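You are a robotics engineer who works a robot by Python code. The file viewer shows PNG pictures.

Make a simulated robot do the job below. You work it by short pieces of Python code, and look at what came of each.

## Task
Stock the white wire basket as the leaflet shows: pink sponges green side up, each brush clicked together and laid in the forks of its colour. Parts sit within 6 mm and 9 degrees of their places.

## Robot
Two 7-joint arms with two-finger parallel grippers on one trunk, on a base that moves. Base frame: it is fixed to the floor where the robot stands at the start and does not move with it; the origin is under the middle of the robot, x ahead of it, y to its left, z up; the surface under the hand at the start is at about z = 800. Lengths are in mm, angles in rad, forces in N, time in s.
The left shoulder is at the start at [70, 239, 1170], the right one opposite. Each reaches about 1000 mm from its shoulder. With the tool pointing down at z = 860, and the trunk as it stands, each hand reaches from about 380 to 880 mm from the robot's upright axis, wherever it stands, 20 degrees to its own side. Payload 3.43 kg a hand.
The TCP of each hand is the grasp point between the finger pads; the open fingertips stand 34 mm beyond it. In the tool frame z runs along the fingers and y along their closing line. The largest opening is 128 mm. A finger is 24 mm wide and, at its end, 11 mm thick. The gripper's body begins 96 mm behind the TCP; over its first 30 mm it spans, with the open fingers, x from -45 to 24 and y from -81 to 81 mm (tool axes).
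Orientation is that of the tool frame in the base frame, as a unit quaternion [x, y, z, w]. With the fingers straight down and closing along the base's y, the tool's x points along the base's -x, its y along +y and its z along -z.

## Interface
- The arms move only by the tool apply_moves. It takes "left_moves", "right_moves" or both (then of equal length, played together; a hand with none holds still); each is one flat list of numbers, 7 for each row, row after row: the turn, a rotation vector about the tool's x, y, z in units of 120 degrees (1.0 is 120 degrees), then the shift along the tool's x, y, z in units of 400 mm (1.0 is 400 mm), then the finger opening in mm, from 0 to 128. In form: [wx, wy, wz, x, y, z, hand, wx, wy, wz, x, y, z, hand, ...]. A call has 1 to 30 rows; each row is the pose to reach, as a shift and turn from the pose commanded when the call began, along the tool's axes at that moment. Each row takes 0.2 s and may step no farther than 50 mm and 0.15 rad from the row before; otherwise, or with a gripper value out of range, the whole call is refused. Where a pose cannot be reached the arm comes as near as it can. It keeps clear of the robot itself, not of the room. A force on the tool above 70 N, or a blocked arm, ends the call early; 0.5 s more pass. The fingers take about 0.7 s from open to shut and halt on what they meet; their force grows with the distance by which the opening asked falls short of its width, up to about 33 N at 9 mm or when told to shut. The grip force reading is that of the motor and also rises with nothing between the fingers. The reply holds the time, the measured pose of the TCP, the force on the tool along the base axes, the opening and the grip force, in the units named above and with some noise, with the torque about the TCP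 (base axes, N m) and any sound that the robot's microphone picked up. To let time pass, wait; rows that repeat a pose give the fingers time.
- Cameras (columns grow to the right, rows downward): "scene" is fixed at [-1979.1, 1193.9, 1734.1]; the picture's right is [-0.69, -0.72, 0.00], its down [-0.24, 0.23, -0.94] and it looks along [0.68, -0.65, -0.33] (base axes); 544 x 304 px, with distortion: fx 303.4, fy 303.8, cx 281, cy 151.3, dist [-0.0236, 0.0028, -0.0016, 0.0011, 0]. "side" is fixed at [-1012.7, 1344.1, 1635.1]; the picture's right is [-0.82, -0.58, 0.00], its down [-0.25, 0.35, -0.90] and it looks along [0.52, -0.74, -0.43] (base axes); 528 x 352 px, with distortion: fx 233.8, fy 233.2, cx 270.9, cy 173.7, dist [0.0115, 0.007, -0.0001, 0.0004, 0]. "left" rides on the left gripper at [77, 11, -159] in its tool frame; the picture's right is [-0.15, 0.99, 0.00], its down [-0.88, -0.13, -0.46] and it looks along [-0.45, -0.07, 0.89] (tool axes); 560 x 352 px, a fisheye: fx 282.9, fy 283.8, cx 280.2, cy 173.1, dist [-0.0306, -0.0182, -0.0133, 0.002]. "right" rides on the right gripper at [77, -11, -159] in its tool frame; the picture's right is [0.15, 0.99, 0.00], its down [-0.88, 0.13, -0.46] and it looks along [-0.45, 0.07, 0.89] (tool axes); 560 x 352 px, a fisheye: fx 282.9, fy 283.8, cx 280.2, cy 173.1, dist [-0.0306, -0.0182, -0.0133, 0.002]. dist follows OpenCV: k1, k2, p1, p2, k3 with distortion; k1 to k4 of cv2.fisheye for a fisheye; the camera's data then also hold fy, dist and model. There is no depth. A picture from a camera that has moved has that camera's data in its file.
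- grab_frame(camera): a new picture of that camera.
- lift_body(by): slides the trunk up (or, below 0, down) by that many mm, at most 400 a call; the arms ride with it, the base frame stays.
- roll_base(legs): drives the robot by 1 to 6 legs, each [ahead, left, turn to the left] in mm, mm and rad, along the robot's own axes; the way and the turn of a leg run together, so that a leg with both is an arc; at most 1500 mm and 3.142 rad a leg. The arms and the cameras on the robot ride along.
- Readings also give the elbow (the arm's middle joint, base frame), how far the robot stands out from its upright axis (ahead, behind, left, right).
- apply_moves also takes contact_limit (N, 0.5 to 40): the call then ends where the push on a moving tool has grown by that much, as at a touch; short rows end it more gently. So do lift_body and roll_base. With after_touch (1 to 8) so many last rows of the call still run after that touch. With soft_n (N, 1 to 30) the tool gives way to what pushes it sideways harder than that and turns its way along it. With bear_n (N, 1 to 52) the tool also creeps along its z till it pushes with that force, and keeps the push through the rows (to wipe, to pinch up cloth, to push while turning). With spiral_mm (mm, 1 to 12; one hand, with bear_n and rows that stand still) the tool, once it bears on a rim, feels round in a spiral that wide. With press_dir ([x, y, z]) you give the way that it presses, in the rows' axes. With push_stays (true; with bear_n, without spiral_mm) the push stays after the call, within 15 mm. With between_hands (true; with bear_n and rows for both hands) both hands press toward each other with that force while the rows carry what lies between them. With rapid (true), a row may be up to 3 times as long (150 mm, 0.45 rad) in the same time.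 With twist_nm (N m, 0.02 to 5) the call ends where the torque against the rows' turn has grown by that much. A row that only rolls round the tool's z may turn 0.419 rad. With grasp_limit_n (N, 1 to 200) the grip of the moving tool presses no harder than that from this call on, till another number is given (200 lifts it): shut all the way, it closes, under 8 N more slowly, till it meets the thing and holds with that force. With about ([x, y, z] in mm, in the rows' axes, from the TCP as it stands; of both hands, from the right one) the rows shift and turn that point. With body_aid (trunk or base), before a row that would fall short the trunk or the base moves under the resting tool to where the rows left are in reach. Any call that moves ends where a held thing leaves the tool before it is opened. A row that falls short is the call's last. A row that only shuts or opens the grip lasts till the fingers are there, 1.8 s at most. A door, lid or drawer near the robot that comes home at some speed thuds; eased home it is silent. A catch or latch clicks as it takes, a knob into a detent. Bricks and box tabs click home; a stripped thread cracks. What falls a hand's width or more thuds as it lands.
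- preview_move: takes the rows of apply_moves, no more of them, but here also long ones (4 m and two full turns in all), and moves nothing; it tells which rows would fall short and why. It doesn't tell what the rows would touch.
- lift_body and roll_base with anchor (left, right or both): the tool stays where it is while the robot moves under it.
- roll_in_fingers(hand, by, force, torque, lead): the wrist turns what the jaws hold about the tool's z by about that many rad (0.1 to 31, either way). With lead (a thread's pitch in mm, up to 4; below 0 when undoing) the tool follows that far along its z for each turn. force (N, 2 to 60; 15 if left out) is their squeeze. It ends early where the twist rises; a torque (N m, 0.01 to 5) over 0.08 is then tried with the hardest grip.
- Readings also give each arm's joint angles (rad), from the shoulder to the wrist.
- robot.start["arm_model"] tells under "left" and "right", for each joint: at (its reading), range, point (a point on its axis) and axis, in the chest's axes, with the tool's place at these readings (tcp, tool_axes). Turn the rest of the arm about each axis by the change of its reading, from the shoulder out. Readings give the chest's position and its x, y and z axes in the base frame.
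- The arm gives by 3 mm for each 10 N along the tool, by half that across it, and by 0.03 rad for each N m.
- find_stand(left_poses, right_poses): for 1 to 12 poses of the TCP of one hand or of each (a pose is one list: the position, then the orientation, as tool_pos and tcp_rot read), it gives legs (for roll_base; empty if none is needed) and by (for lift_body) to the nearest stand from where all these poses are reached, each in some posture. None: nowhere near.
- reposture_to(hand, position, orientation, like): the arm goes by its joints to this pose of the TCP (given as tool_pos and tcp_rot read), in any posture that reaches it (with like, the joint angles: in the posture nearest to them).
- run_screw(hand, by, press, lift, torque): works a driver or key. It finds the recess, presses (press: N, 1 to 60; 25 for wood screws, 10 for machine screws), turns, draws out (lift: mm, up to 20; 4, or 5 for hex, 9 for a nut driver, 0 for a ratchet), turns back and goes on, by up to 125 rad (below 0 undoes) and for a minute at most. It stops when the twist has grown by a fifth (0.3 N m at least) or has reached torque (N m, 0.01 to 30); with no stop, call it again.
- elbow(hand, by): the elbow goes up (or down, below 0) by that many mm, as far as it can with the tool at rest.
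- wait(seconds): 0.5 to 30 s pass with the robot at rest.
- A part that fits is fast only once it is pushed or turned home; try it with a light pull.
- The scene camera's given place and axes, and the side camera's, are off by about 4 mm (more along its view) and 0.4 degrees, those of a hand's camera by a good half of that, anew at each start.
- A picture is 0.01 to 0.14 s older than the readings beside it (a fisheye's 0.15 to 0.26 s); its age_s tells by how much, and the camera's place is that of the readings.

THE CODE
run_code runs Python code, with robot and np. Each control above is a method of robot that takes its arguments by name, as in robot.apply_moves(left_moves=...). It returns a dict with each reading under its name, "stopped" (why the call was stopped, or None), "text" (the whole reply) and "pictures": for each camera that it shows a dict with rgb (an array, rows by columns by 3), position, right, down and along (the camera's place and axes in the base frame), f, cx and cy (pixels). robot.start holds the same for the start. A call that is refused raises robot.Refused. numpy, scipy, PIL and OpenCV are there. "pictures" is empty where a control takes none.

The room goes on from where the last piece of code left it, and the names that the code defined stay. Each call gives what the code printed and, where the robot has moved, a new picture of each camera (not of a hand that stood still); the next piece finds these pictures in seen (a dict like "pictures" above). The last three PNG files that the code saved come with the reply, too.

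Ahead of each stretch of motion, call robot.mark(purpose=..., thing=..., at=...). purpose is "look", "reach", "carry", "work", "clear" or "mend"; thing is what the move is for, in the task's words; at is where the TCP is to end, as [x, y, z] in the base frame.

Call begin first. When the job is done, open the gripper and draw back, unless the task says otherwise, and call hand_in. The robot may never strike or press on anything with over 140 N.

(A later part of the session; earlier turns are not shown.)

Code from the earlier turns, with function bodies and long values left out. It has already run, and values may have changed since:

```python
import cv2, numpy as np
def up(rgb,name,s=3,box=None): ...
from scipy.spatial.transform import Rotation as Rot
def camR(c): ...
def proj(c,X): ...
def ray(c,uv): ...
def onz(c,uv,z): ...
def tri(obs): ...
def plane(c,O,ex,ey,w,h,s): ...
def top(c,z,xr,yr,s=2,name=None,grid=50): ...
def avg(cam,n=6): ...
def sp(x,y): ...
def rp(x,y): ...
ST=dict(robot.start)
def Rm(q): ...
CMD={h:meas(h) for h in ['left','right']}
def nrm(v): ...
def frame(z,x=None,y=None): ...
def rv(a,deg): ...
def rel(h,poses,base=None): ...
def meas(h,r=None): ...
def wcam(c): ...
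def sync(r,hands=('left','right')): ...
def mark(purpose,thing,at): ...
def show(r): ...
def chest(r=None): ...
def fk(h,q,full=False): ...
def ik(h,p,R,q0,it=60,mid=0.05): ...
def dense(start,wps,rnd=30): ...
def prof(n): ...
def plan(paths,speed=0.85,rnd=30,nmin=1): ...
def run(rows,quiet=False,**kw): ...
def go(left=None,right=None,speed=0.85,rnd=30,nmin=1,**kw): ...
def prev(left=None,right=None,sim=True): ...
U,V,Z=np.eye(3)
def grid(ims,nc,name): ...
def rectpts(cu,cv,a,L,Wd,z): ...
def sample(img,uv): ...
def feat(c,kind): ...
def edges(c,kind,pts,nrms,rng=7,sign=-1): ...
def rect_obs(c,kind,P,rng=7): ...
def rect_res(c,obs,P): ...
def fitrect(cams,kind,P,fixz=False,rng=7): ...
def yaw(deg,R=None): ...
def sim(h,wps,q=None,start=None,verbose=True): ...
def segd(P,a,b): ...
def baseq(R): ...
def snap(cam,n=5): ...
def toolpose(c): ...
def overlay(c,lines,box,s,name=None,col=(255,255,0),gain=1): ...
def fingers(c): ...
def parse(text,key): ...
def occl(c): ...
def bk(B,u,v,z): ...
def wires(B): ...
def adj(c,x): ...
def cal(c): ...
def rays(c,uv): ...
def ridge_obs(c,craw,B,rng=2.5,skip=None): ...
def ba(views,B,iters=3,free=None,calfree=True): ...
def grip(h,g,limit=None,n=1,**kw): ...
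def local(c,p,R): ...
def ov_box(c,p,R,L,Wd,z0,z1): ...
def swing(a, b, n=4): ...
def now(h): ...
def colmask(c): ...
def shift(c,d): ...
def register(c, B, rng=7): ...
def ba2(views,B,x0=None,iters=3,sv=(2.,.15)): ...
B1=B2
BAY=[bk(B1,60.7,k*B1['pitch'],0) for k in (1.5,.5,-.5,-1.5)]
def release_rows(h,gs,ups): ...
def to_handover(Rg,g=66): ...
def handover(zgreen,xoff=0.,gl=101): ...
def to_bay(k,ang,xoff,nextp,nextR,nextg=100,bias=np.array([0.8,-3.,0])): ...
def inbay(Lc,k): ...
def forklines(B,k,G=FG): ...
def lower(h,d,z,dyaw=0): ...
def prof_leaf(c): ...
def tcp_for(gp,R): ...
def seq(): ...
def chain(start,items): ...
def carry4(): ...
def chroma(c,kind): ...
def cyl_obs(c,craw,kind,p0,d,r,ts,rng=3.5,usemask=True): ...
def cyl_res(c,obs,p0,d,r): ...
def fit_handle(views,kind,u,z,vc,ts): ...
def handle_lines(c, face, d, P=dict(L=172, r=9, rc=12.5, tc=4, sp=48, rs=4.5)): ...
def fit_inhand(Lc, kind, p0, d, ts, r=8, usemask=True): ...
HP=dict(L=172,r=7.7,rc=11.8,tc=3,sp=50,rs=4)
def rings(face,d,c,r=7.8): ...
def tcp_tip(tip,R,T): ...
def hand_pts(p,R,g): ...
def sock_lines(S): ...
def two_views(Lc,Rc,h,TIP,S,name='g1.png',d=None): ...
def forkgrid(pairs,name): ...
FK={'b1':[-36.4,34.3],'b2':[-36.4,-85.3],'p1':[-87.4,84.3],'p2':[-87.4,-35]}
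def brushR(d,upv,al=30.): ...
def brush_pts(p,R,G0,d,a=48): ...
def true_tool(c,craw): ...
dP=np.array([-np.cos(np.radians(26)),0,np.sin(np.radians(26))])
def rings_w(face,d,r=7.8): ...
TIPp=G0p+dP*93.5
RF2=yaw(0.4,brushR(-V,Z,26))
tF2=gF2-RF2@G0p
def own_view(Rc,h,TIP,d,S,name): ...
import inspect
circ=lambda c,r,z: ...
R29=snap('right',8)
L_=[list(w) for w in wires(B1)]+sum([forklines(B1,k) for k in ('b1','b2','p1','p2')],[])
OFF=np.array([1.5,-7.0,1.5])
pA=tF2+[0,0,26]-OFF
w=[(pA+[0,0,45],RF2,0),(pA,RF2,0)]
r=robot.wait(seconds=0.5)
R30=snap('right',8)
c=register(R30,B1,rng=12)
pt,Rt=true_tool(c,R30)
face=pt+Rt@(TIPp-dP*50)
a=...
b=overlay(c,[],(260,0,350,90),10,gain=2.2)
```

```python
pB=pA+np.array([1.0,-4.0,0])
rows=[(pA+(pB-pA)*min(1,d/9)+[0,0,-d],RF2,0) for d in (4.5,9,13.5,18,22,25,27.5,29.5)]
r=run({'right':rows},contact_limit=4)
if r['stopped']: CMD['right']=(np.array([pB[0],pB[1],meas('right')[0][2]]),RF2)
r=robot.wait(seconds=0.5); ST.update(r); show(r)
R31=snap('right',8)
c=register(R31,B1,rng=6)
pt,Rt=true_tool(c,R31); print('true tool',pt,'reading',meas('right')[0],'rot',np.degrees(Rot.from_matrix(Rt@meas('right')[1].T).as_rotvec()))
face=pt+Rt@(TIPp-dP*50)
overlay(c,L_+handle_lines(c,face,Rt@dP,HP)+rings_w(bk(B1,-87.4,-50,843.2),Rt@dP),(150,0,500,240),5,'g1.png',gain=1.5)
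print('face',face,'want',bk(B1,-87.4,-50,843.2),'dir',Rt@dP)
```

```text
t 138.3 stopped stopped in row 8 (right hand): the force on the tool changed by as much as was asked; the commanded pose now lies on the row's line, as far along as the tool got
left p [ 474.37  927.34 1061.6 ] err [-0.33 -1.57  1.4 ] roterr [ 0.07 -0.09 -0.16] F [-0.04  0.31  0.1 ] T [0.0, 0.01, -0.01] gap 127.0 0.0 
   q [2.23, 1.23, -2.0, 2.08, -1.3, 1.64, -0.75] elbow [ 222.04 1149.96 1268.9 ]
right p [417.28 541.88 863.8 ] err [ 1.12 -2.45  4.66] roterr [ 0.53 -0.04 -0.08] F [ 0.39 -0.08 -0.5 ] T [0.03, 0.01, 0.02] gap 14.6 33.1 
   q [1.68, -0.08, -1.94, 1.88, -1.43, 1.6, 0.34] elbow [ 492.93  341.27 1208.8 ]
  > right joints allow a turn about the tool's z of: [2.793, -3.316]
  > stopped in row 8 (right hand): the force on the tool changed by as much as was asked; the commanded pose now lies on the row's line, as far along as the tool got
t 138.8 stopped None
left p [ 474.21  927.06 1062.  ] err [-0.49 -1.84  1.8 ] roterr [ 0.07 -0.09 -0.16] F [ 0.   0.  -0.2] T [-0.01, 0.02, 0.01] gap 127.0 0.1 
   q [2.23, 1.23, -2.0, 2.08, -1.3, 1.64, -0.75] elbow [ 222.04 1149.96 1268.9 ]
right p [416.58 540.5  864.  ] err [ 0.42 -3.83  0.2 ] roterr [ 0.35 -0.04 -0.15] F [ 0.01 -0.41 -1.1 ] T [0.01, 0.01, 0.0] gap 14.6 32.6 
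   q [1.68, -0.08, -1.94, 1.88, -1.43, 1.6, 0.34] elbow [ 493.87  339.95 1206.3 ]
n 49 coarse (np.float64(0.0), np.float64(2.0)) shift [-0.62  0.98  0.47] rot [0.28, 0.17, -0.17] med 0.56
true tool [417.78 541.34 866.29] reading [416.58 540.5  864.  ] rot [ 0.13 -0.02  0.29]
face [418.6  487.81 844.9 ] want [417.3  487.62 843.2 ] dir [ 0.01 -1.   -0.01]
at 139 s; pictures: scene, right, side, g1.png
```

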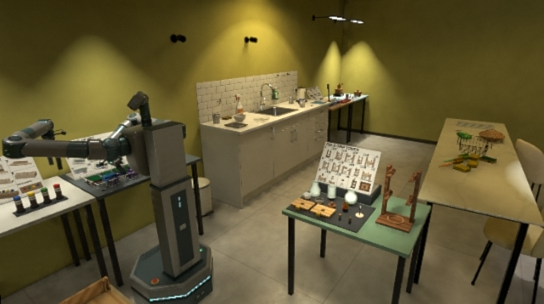

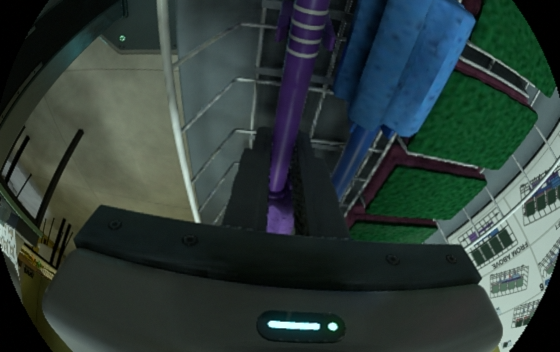

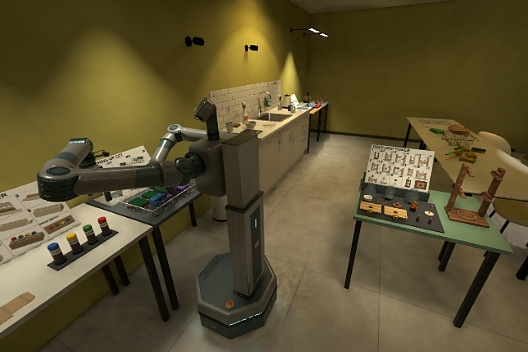

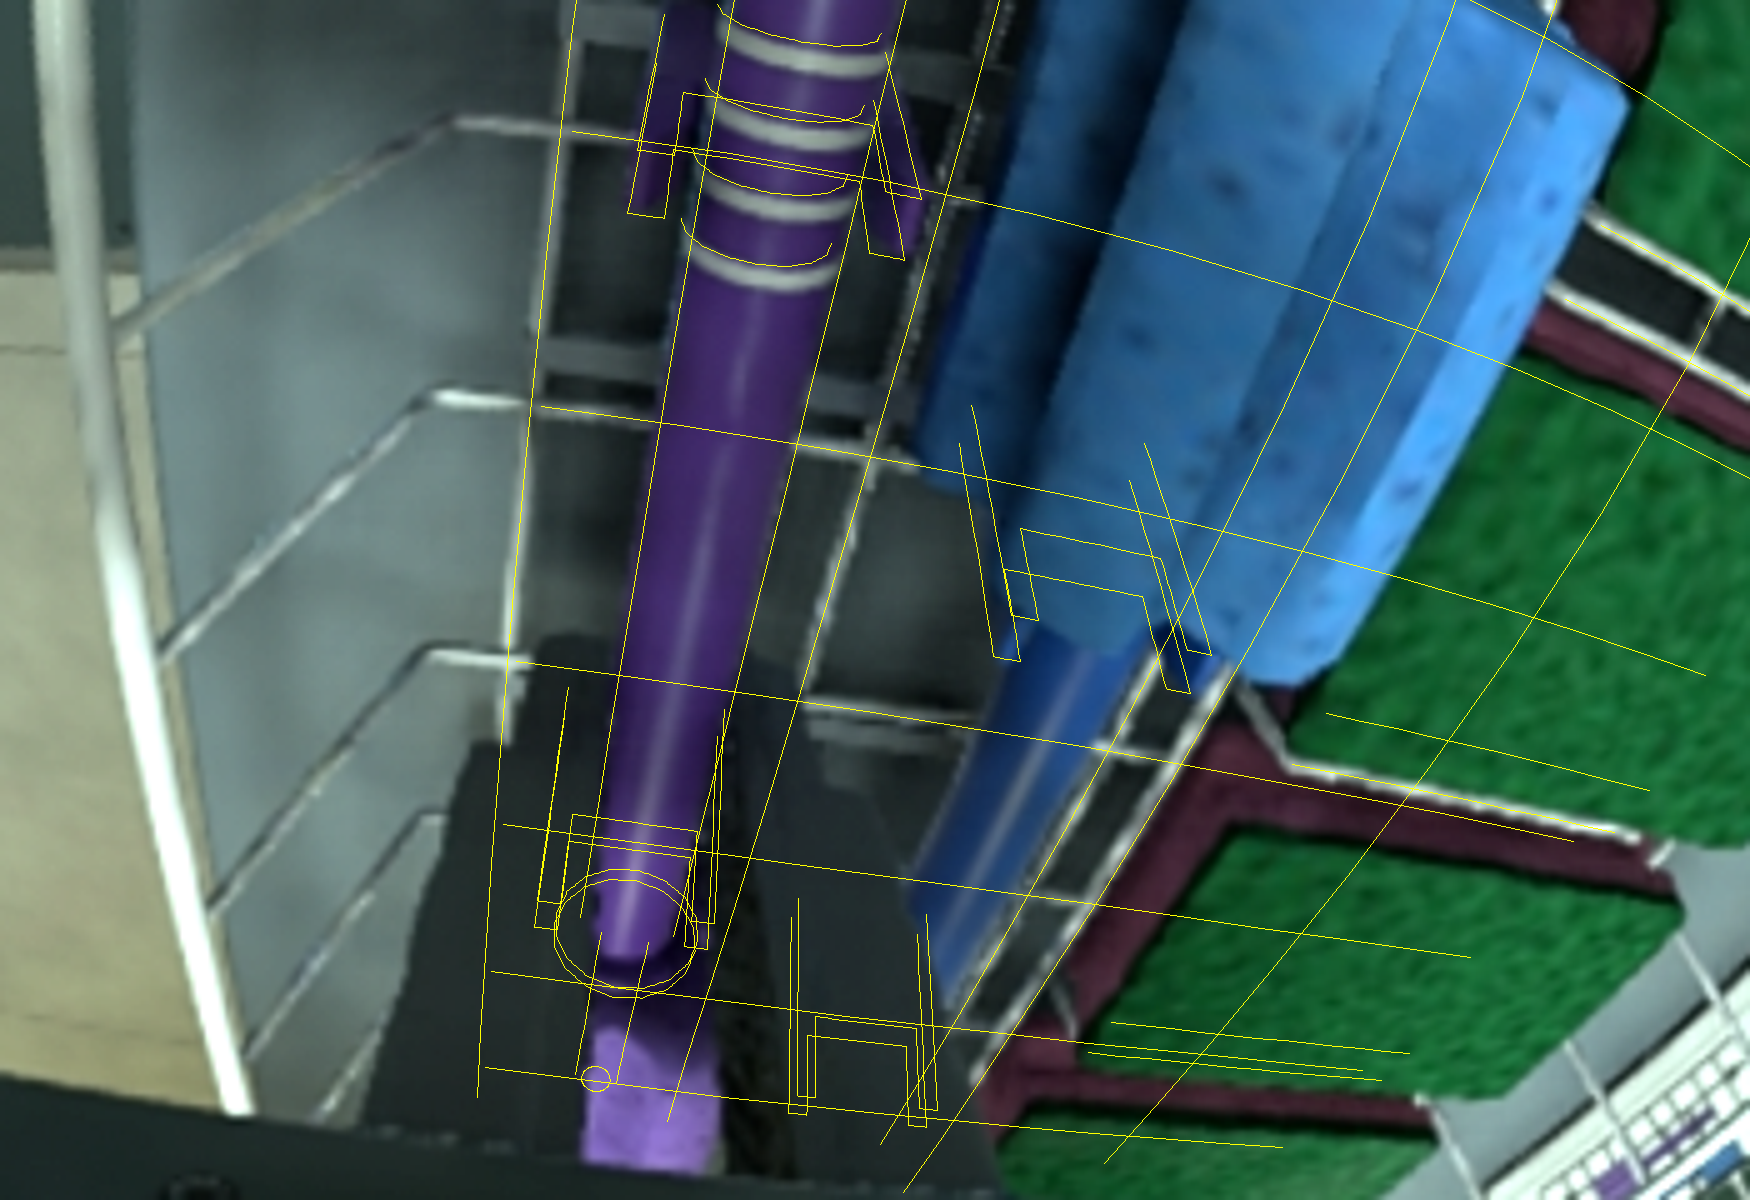

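```python
p0=CMD['right'][0]; zt=RF2[:,2]
RV=rv(np.cross(zt,-Z),np.degrees(np.arccos(-zt[2])))@RF2; print(RV)
pE=np.array([450,575,1040.])
mark('clear','purple brush',pE)
r=run({'right':[(p0,RF2,24),(p0,RF2,32)]},quiet=True)
print(r['stopped'],r['right_finger_gap'])
w=[(p0-zt*45,RF2,32),(p0-zt*95,RF2,40),(pE,RV,110)]
prev(right=w)
r=go(right=w,speed=0.65)
```

```text
[[-0.01  1.   -0.  ]
 [ 1.    0.01  0.  ]
 [ 0.   -0.   -1.  ]]
None 31.5
8 rows: every row is in reach
   right [1.91, 0.16, -1.65, 1.94, -1.26, 1.43, 0.16] worst 0.0 elbow [ 474.46  239.65 1312.21]
t 142.2 stopped None
left p [ 474.06  927.3  1061.9 ] err [-0.65 -1.6   1.7 ] roterr [ 0.07 -0.09 -0.16] F [-0.6   0.54 -0.1 ] T [0.02, -0.01, 0.03] gap 127.0 0.1 
   q [2.23, 1.23, -2.0, 2.08, -1.3, 1.64, -0.75] elbow [ 222.04 1149.96 1268.9 ]
right p [ 450.69  571.59 1040.6 ] err [ 0.69 -3.41  0.6 ] roterr [-0.07  0.09  0.19] F [-0.5   0.52  0.  ] T [-0.02, 0.0, -0.02] gap 110.4 0.0 
   q [1.83, 0.18, -1.55, 1.96, -1.31, 1.53, 0.19] elbow [ 484.08  230.9  1281.7 ]
  > right joints allow a turn about the tool's z of: [3.84, -3.142]
at 142 s; pictures: scene, right, side
```

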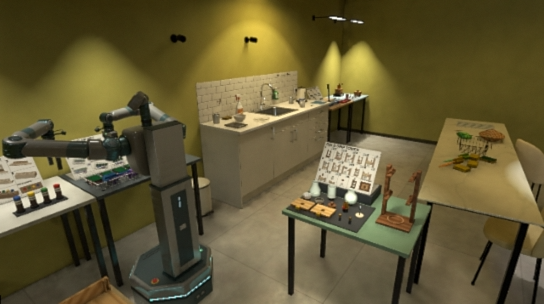

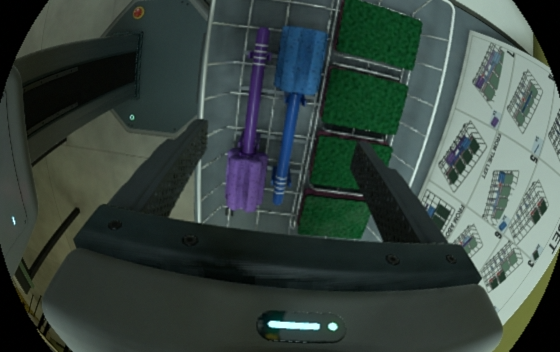

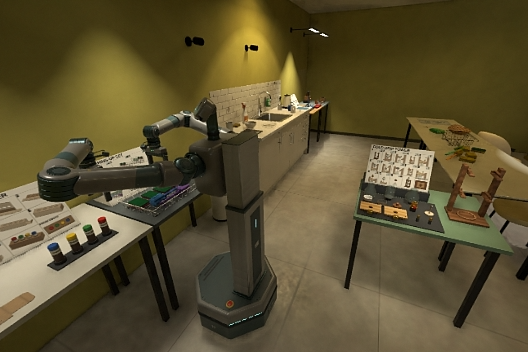

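```python
r=robot.wait(seconds=1.0); ST.update(r)
R32=snap('right',10)
c=register(R32,B1,rng=8)
dv=bk(B1,0,1,0)-bk(B1,0,0,0)
fp=bk(B1,-87.4,-50,843.2); fb=bk(B1,-36.4,50,843.2)
Lf=handle_lines(c,fp,-dv,HP)+rings_w(fp,-dv)+handle_lines(c,fb,dv,HP)+rings_w(fb,dv)+sum([forklines(B1,k) for k in ('b1','b2','p1','p2')],[])
overlay(c,Lf,(190,0,460,250),6,'g1.png',gain=1.6)
overlay(c,[],(190,0,460,250),6,'g2.png',gain=1.6)
overlay(c,[],(410,20,560,300),6,'g3.png',gain=1.3)
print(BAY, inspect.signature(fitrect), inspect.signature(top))
```

```text
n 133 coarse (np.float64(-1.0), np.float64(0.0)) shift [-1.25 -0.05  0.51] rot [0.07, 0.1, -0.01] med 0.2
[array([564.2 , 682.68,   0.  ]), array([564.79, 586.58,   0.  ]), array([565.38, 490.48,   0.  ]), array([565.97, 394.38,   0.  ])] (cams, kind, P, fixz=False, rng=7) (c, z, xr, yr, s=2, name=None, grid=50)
at 143 s; pictures: scene, side, g1.png, g2.png, g3.png
```

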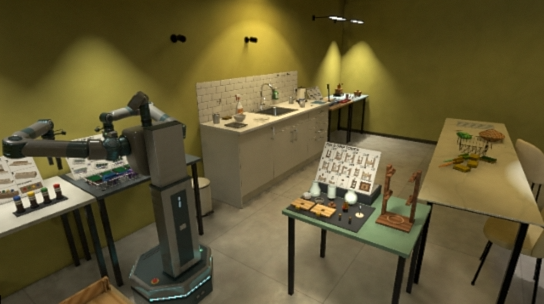

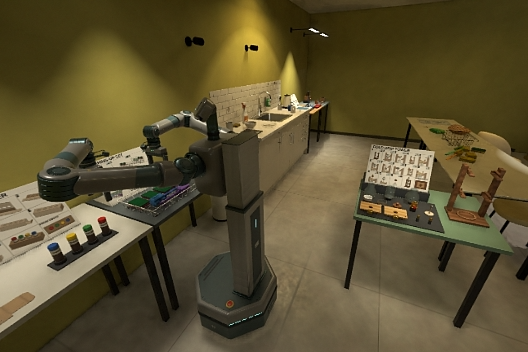

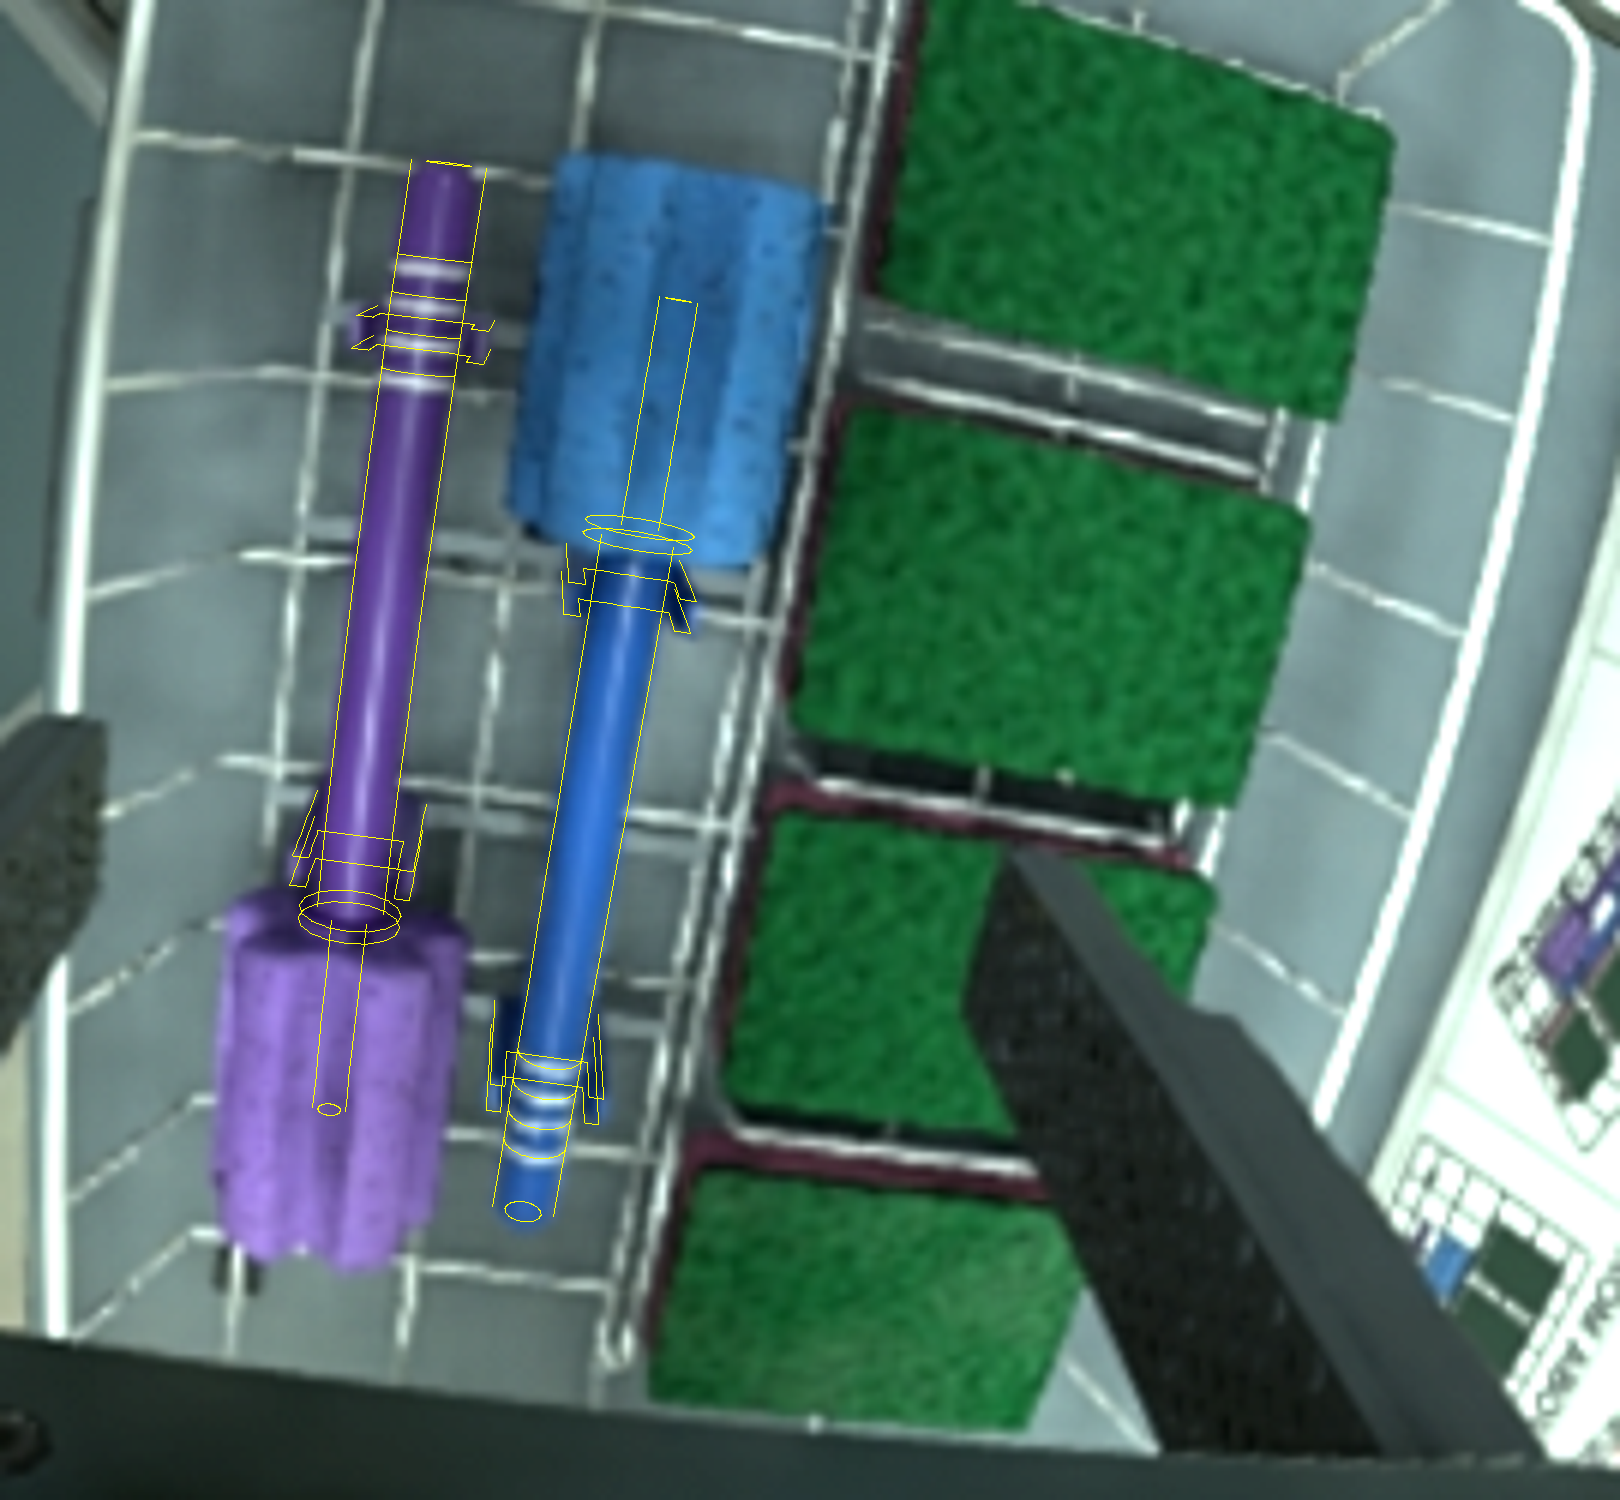

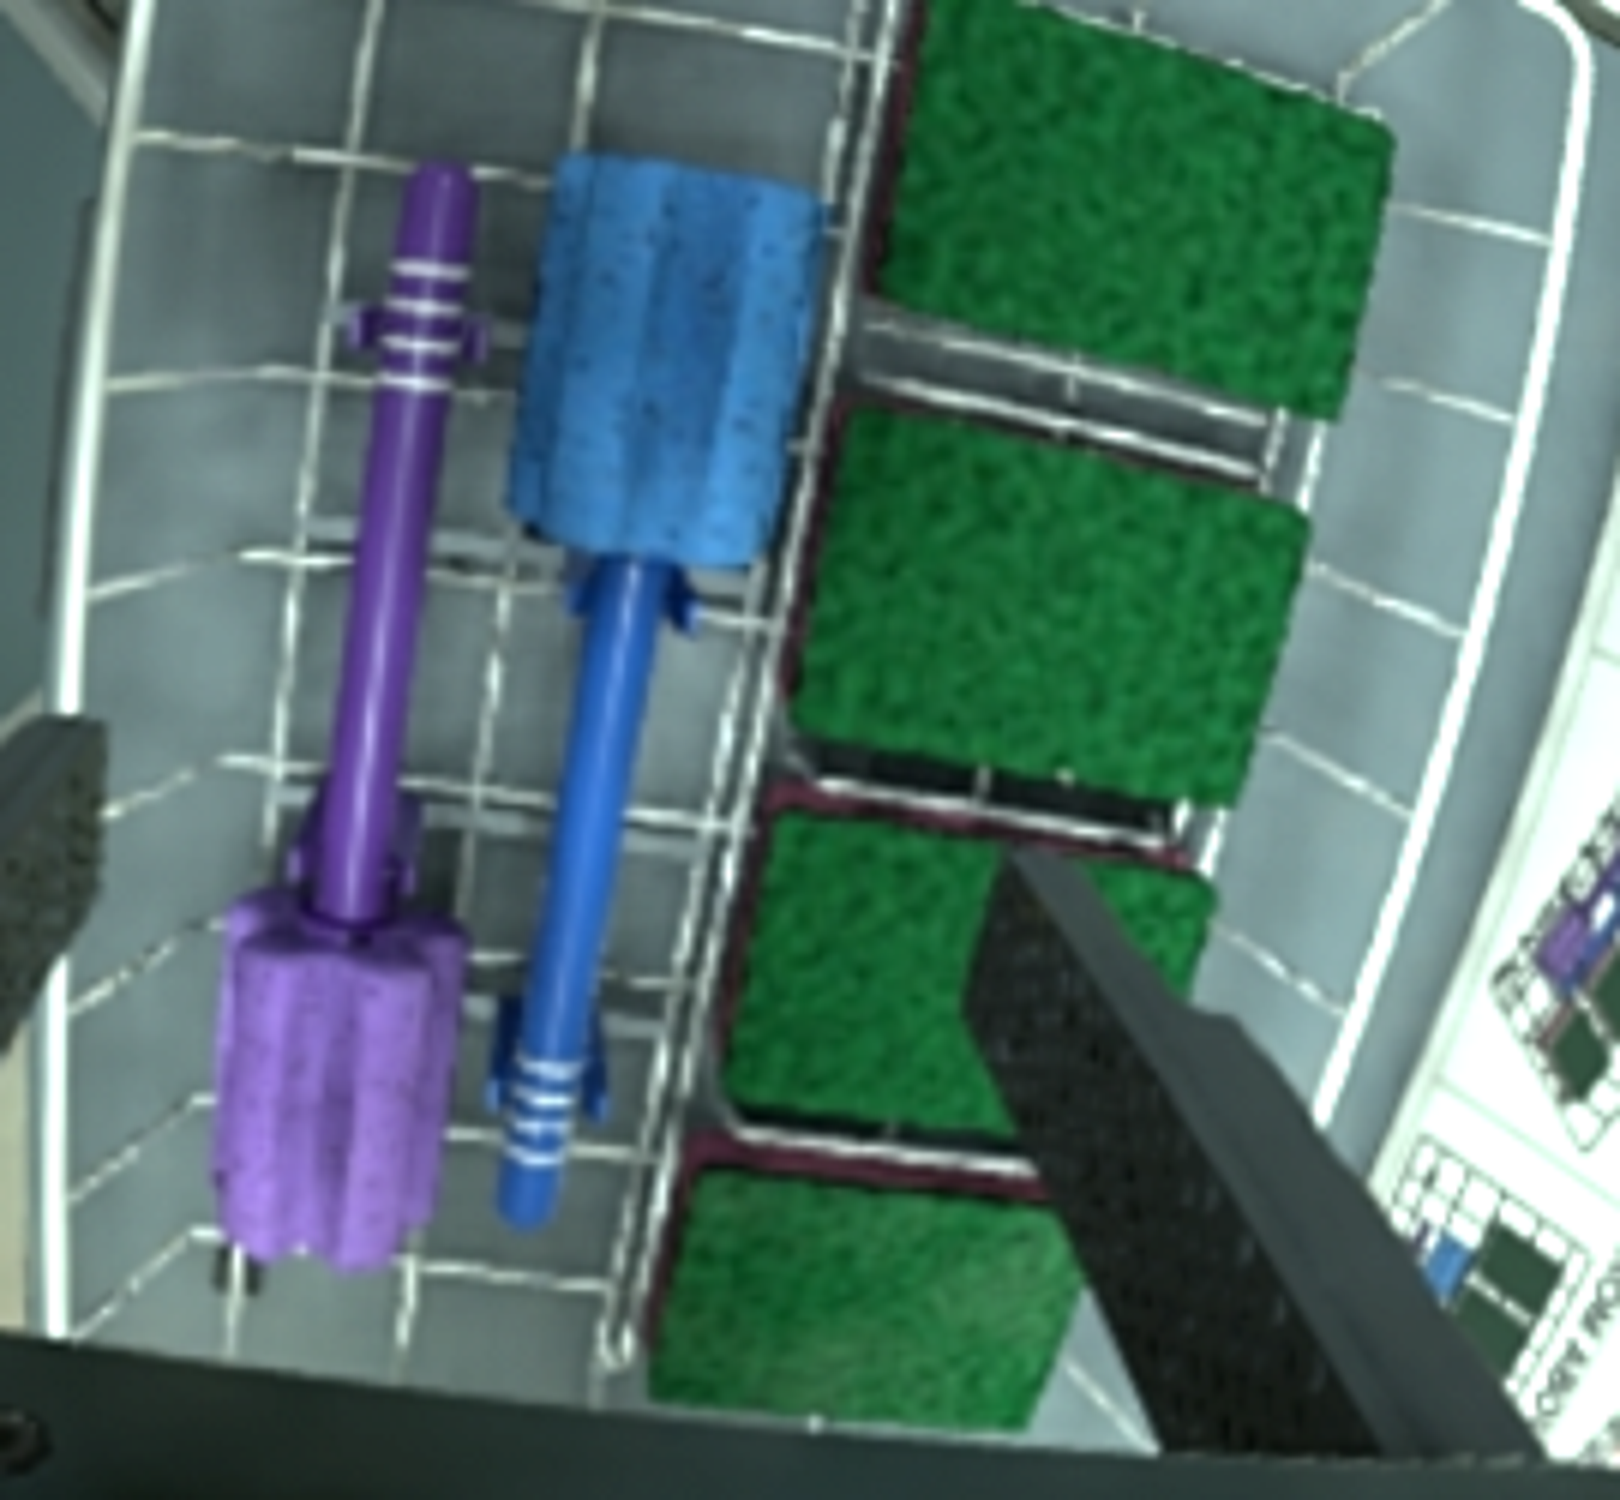

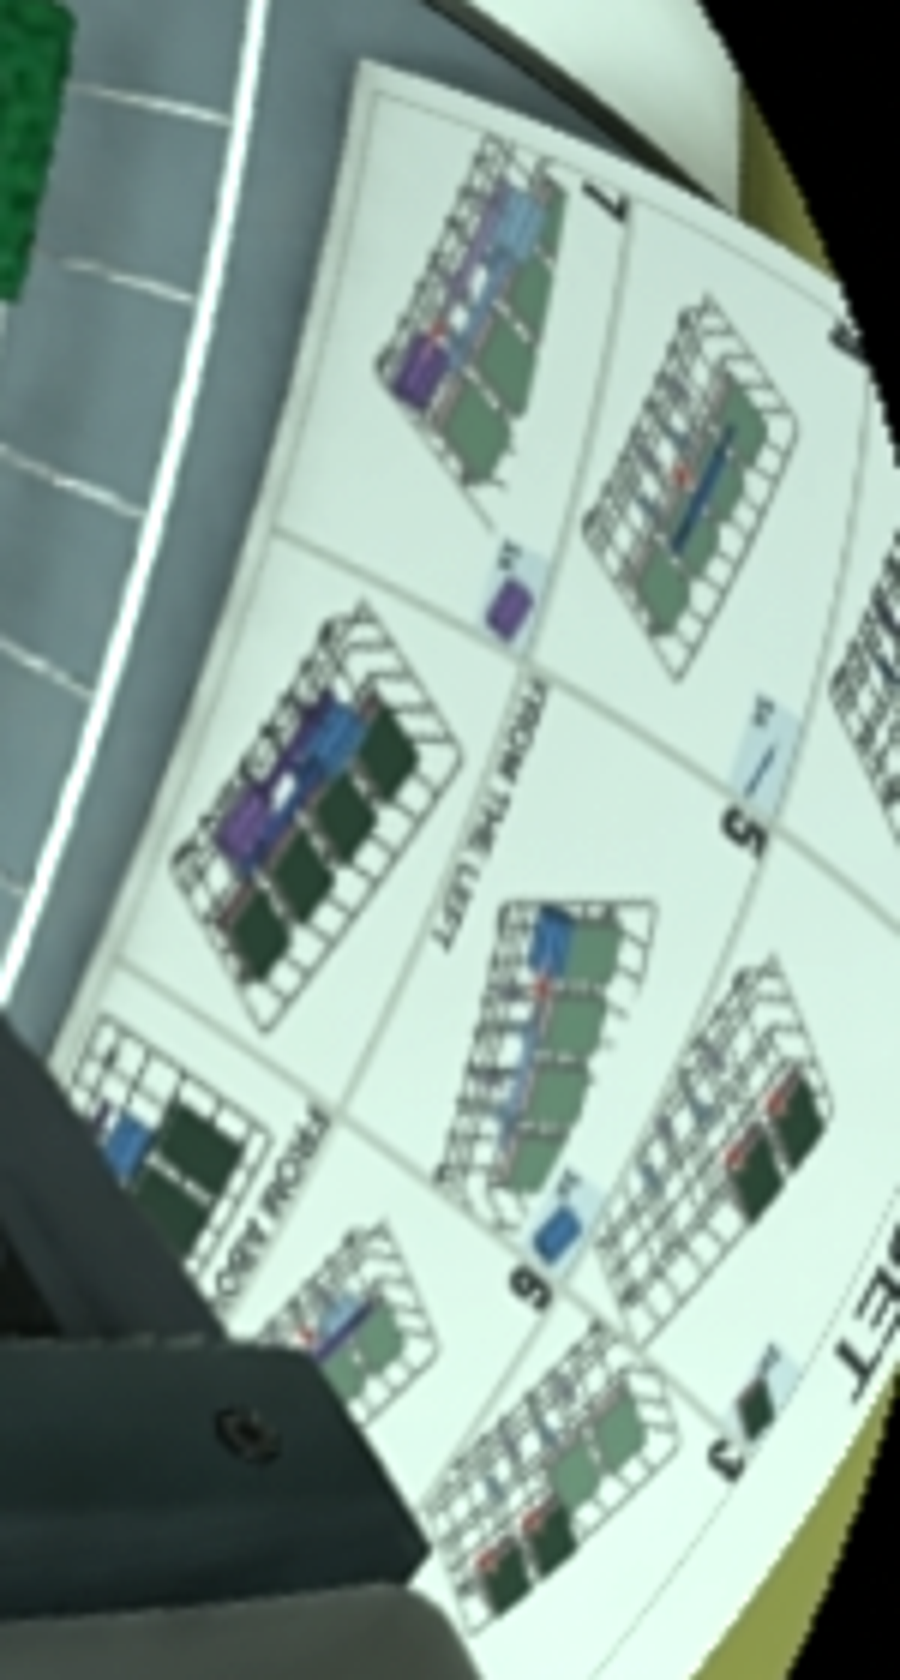

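```python
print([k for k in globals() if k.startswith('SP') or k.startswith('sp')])
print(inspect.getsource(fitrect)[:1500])
top(c,845,(340,680),(330,750),s=3,name='g1.png')
```

```text
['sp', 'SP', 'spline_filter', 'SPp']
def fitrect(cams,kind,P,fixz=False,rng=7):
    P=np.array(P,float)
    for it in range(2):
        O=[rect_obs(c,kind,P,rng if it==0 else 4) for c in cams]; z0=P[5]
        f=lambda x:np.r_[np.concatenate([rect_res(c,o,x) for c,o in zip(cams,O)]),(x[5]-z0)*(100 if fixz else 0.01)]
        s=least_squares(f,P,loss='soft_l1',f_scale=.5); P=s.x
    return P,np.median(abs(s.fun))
at 143 s; pictures: g1.png
```

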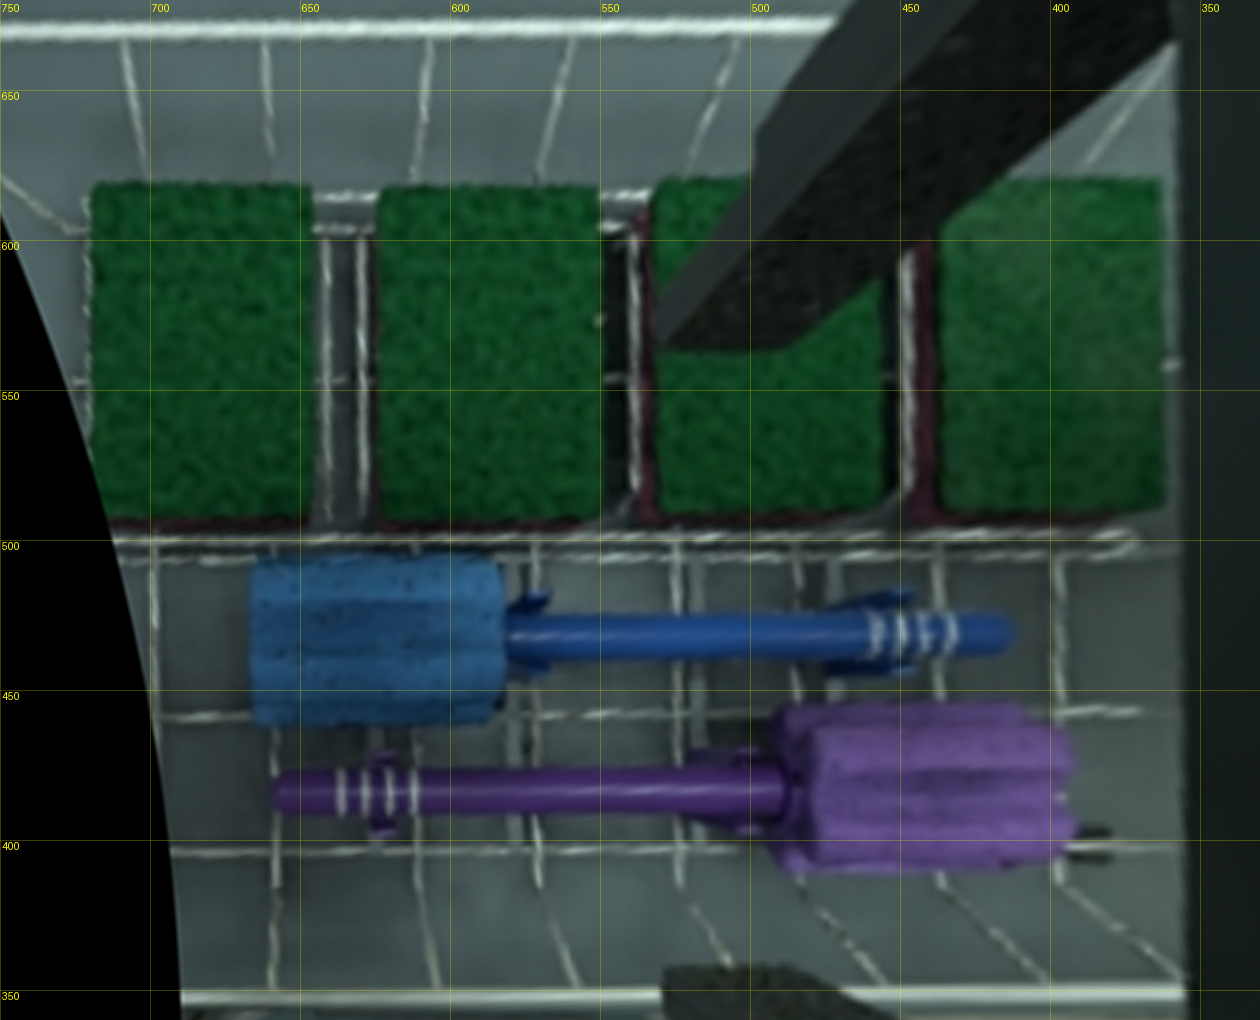

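Request:
hand_in()

```text
Handed in.
```

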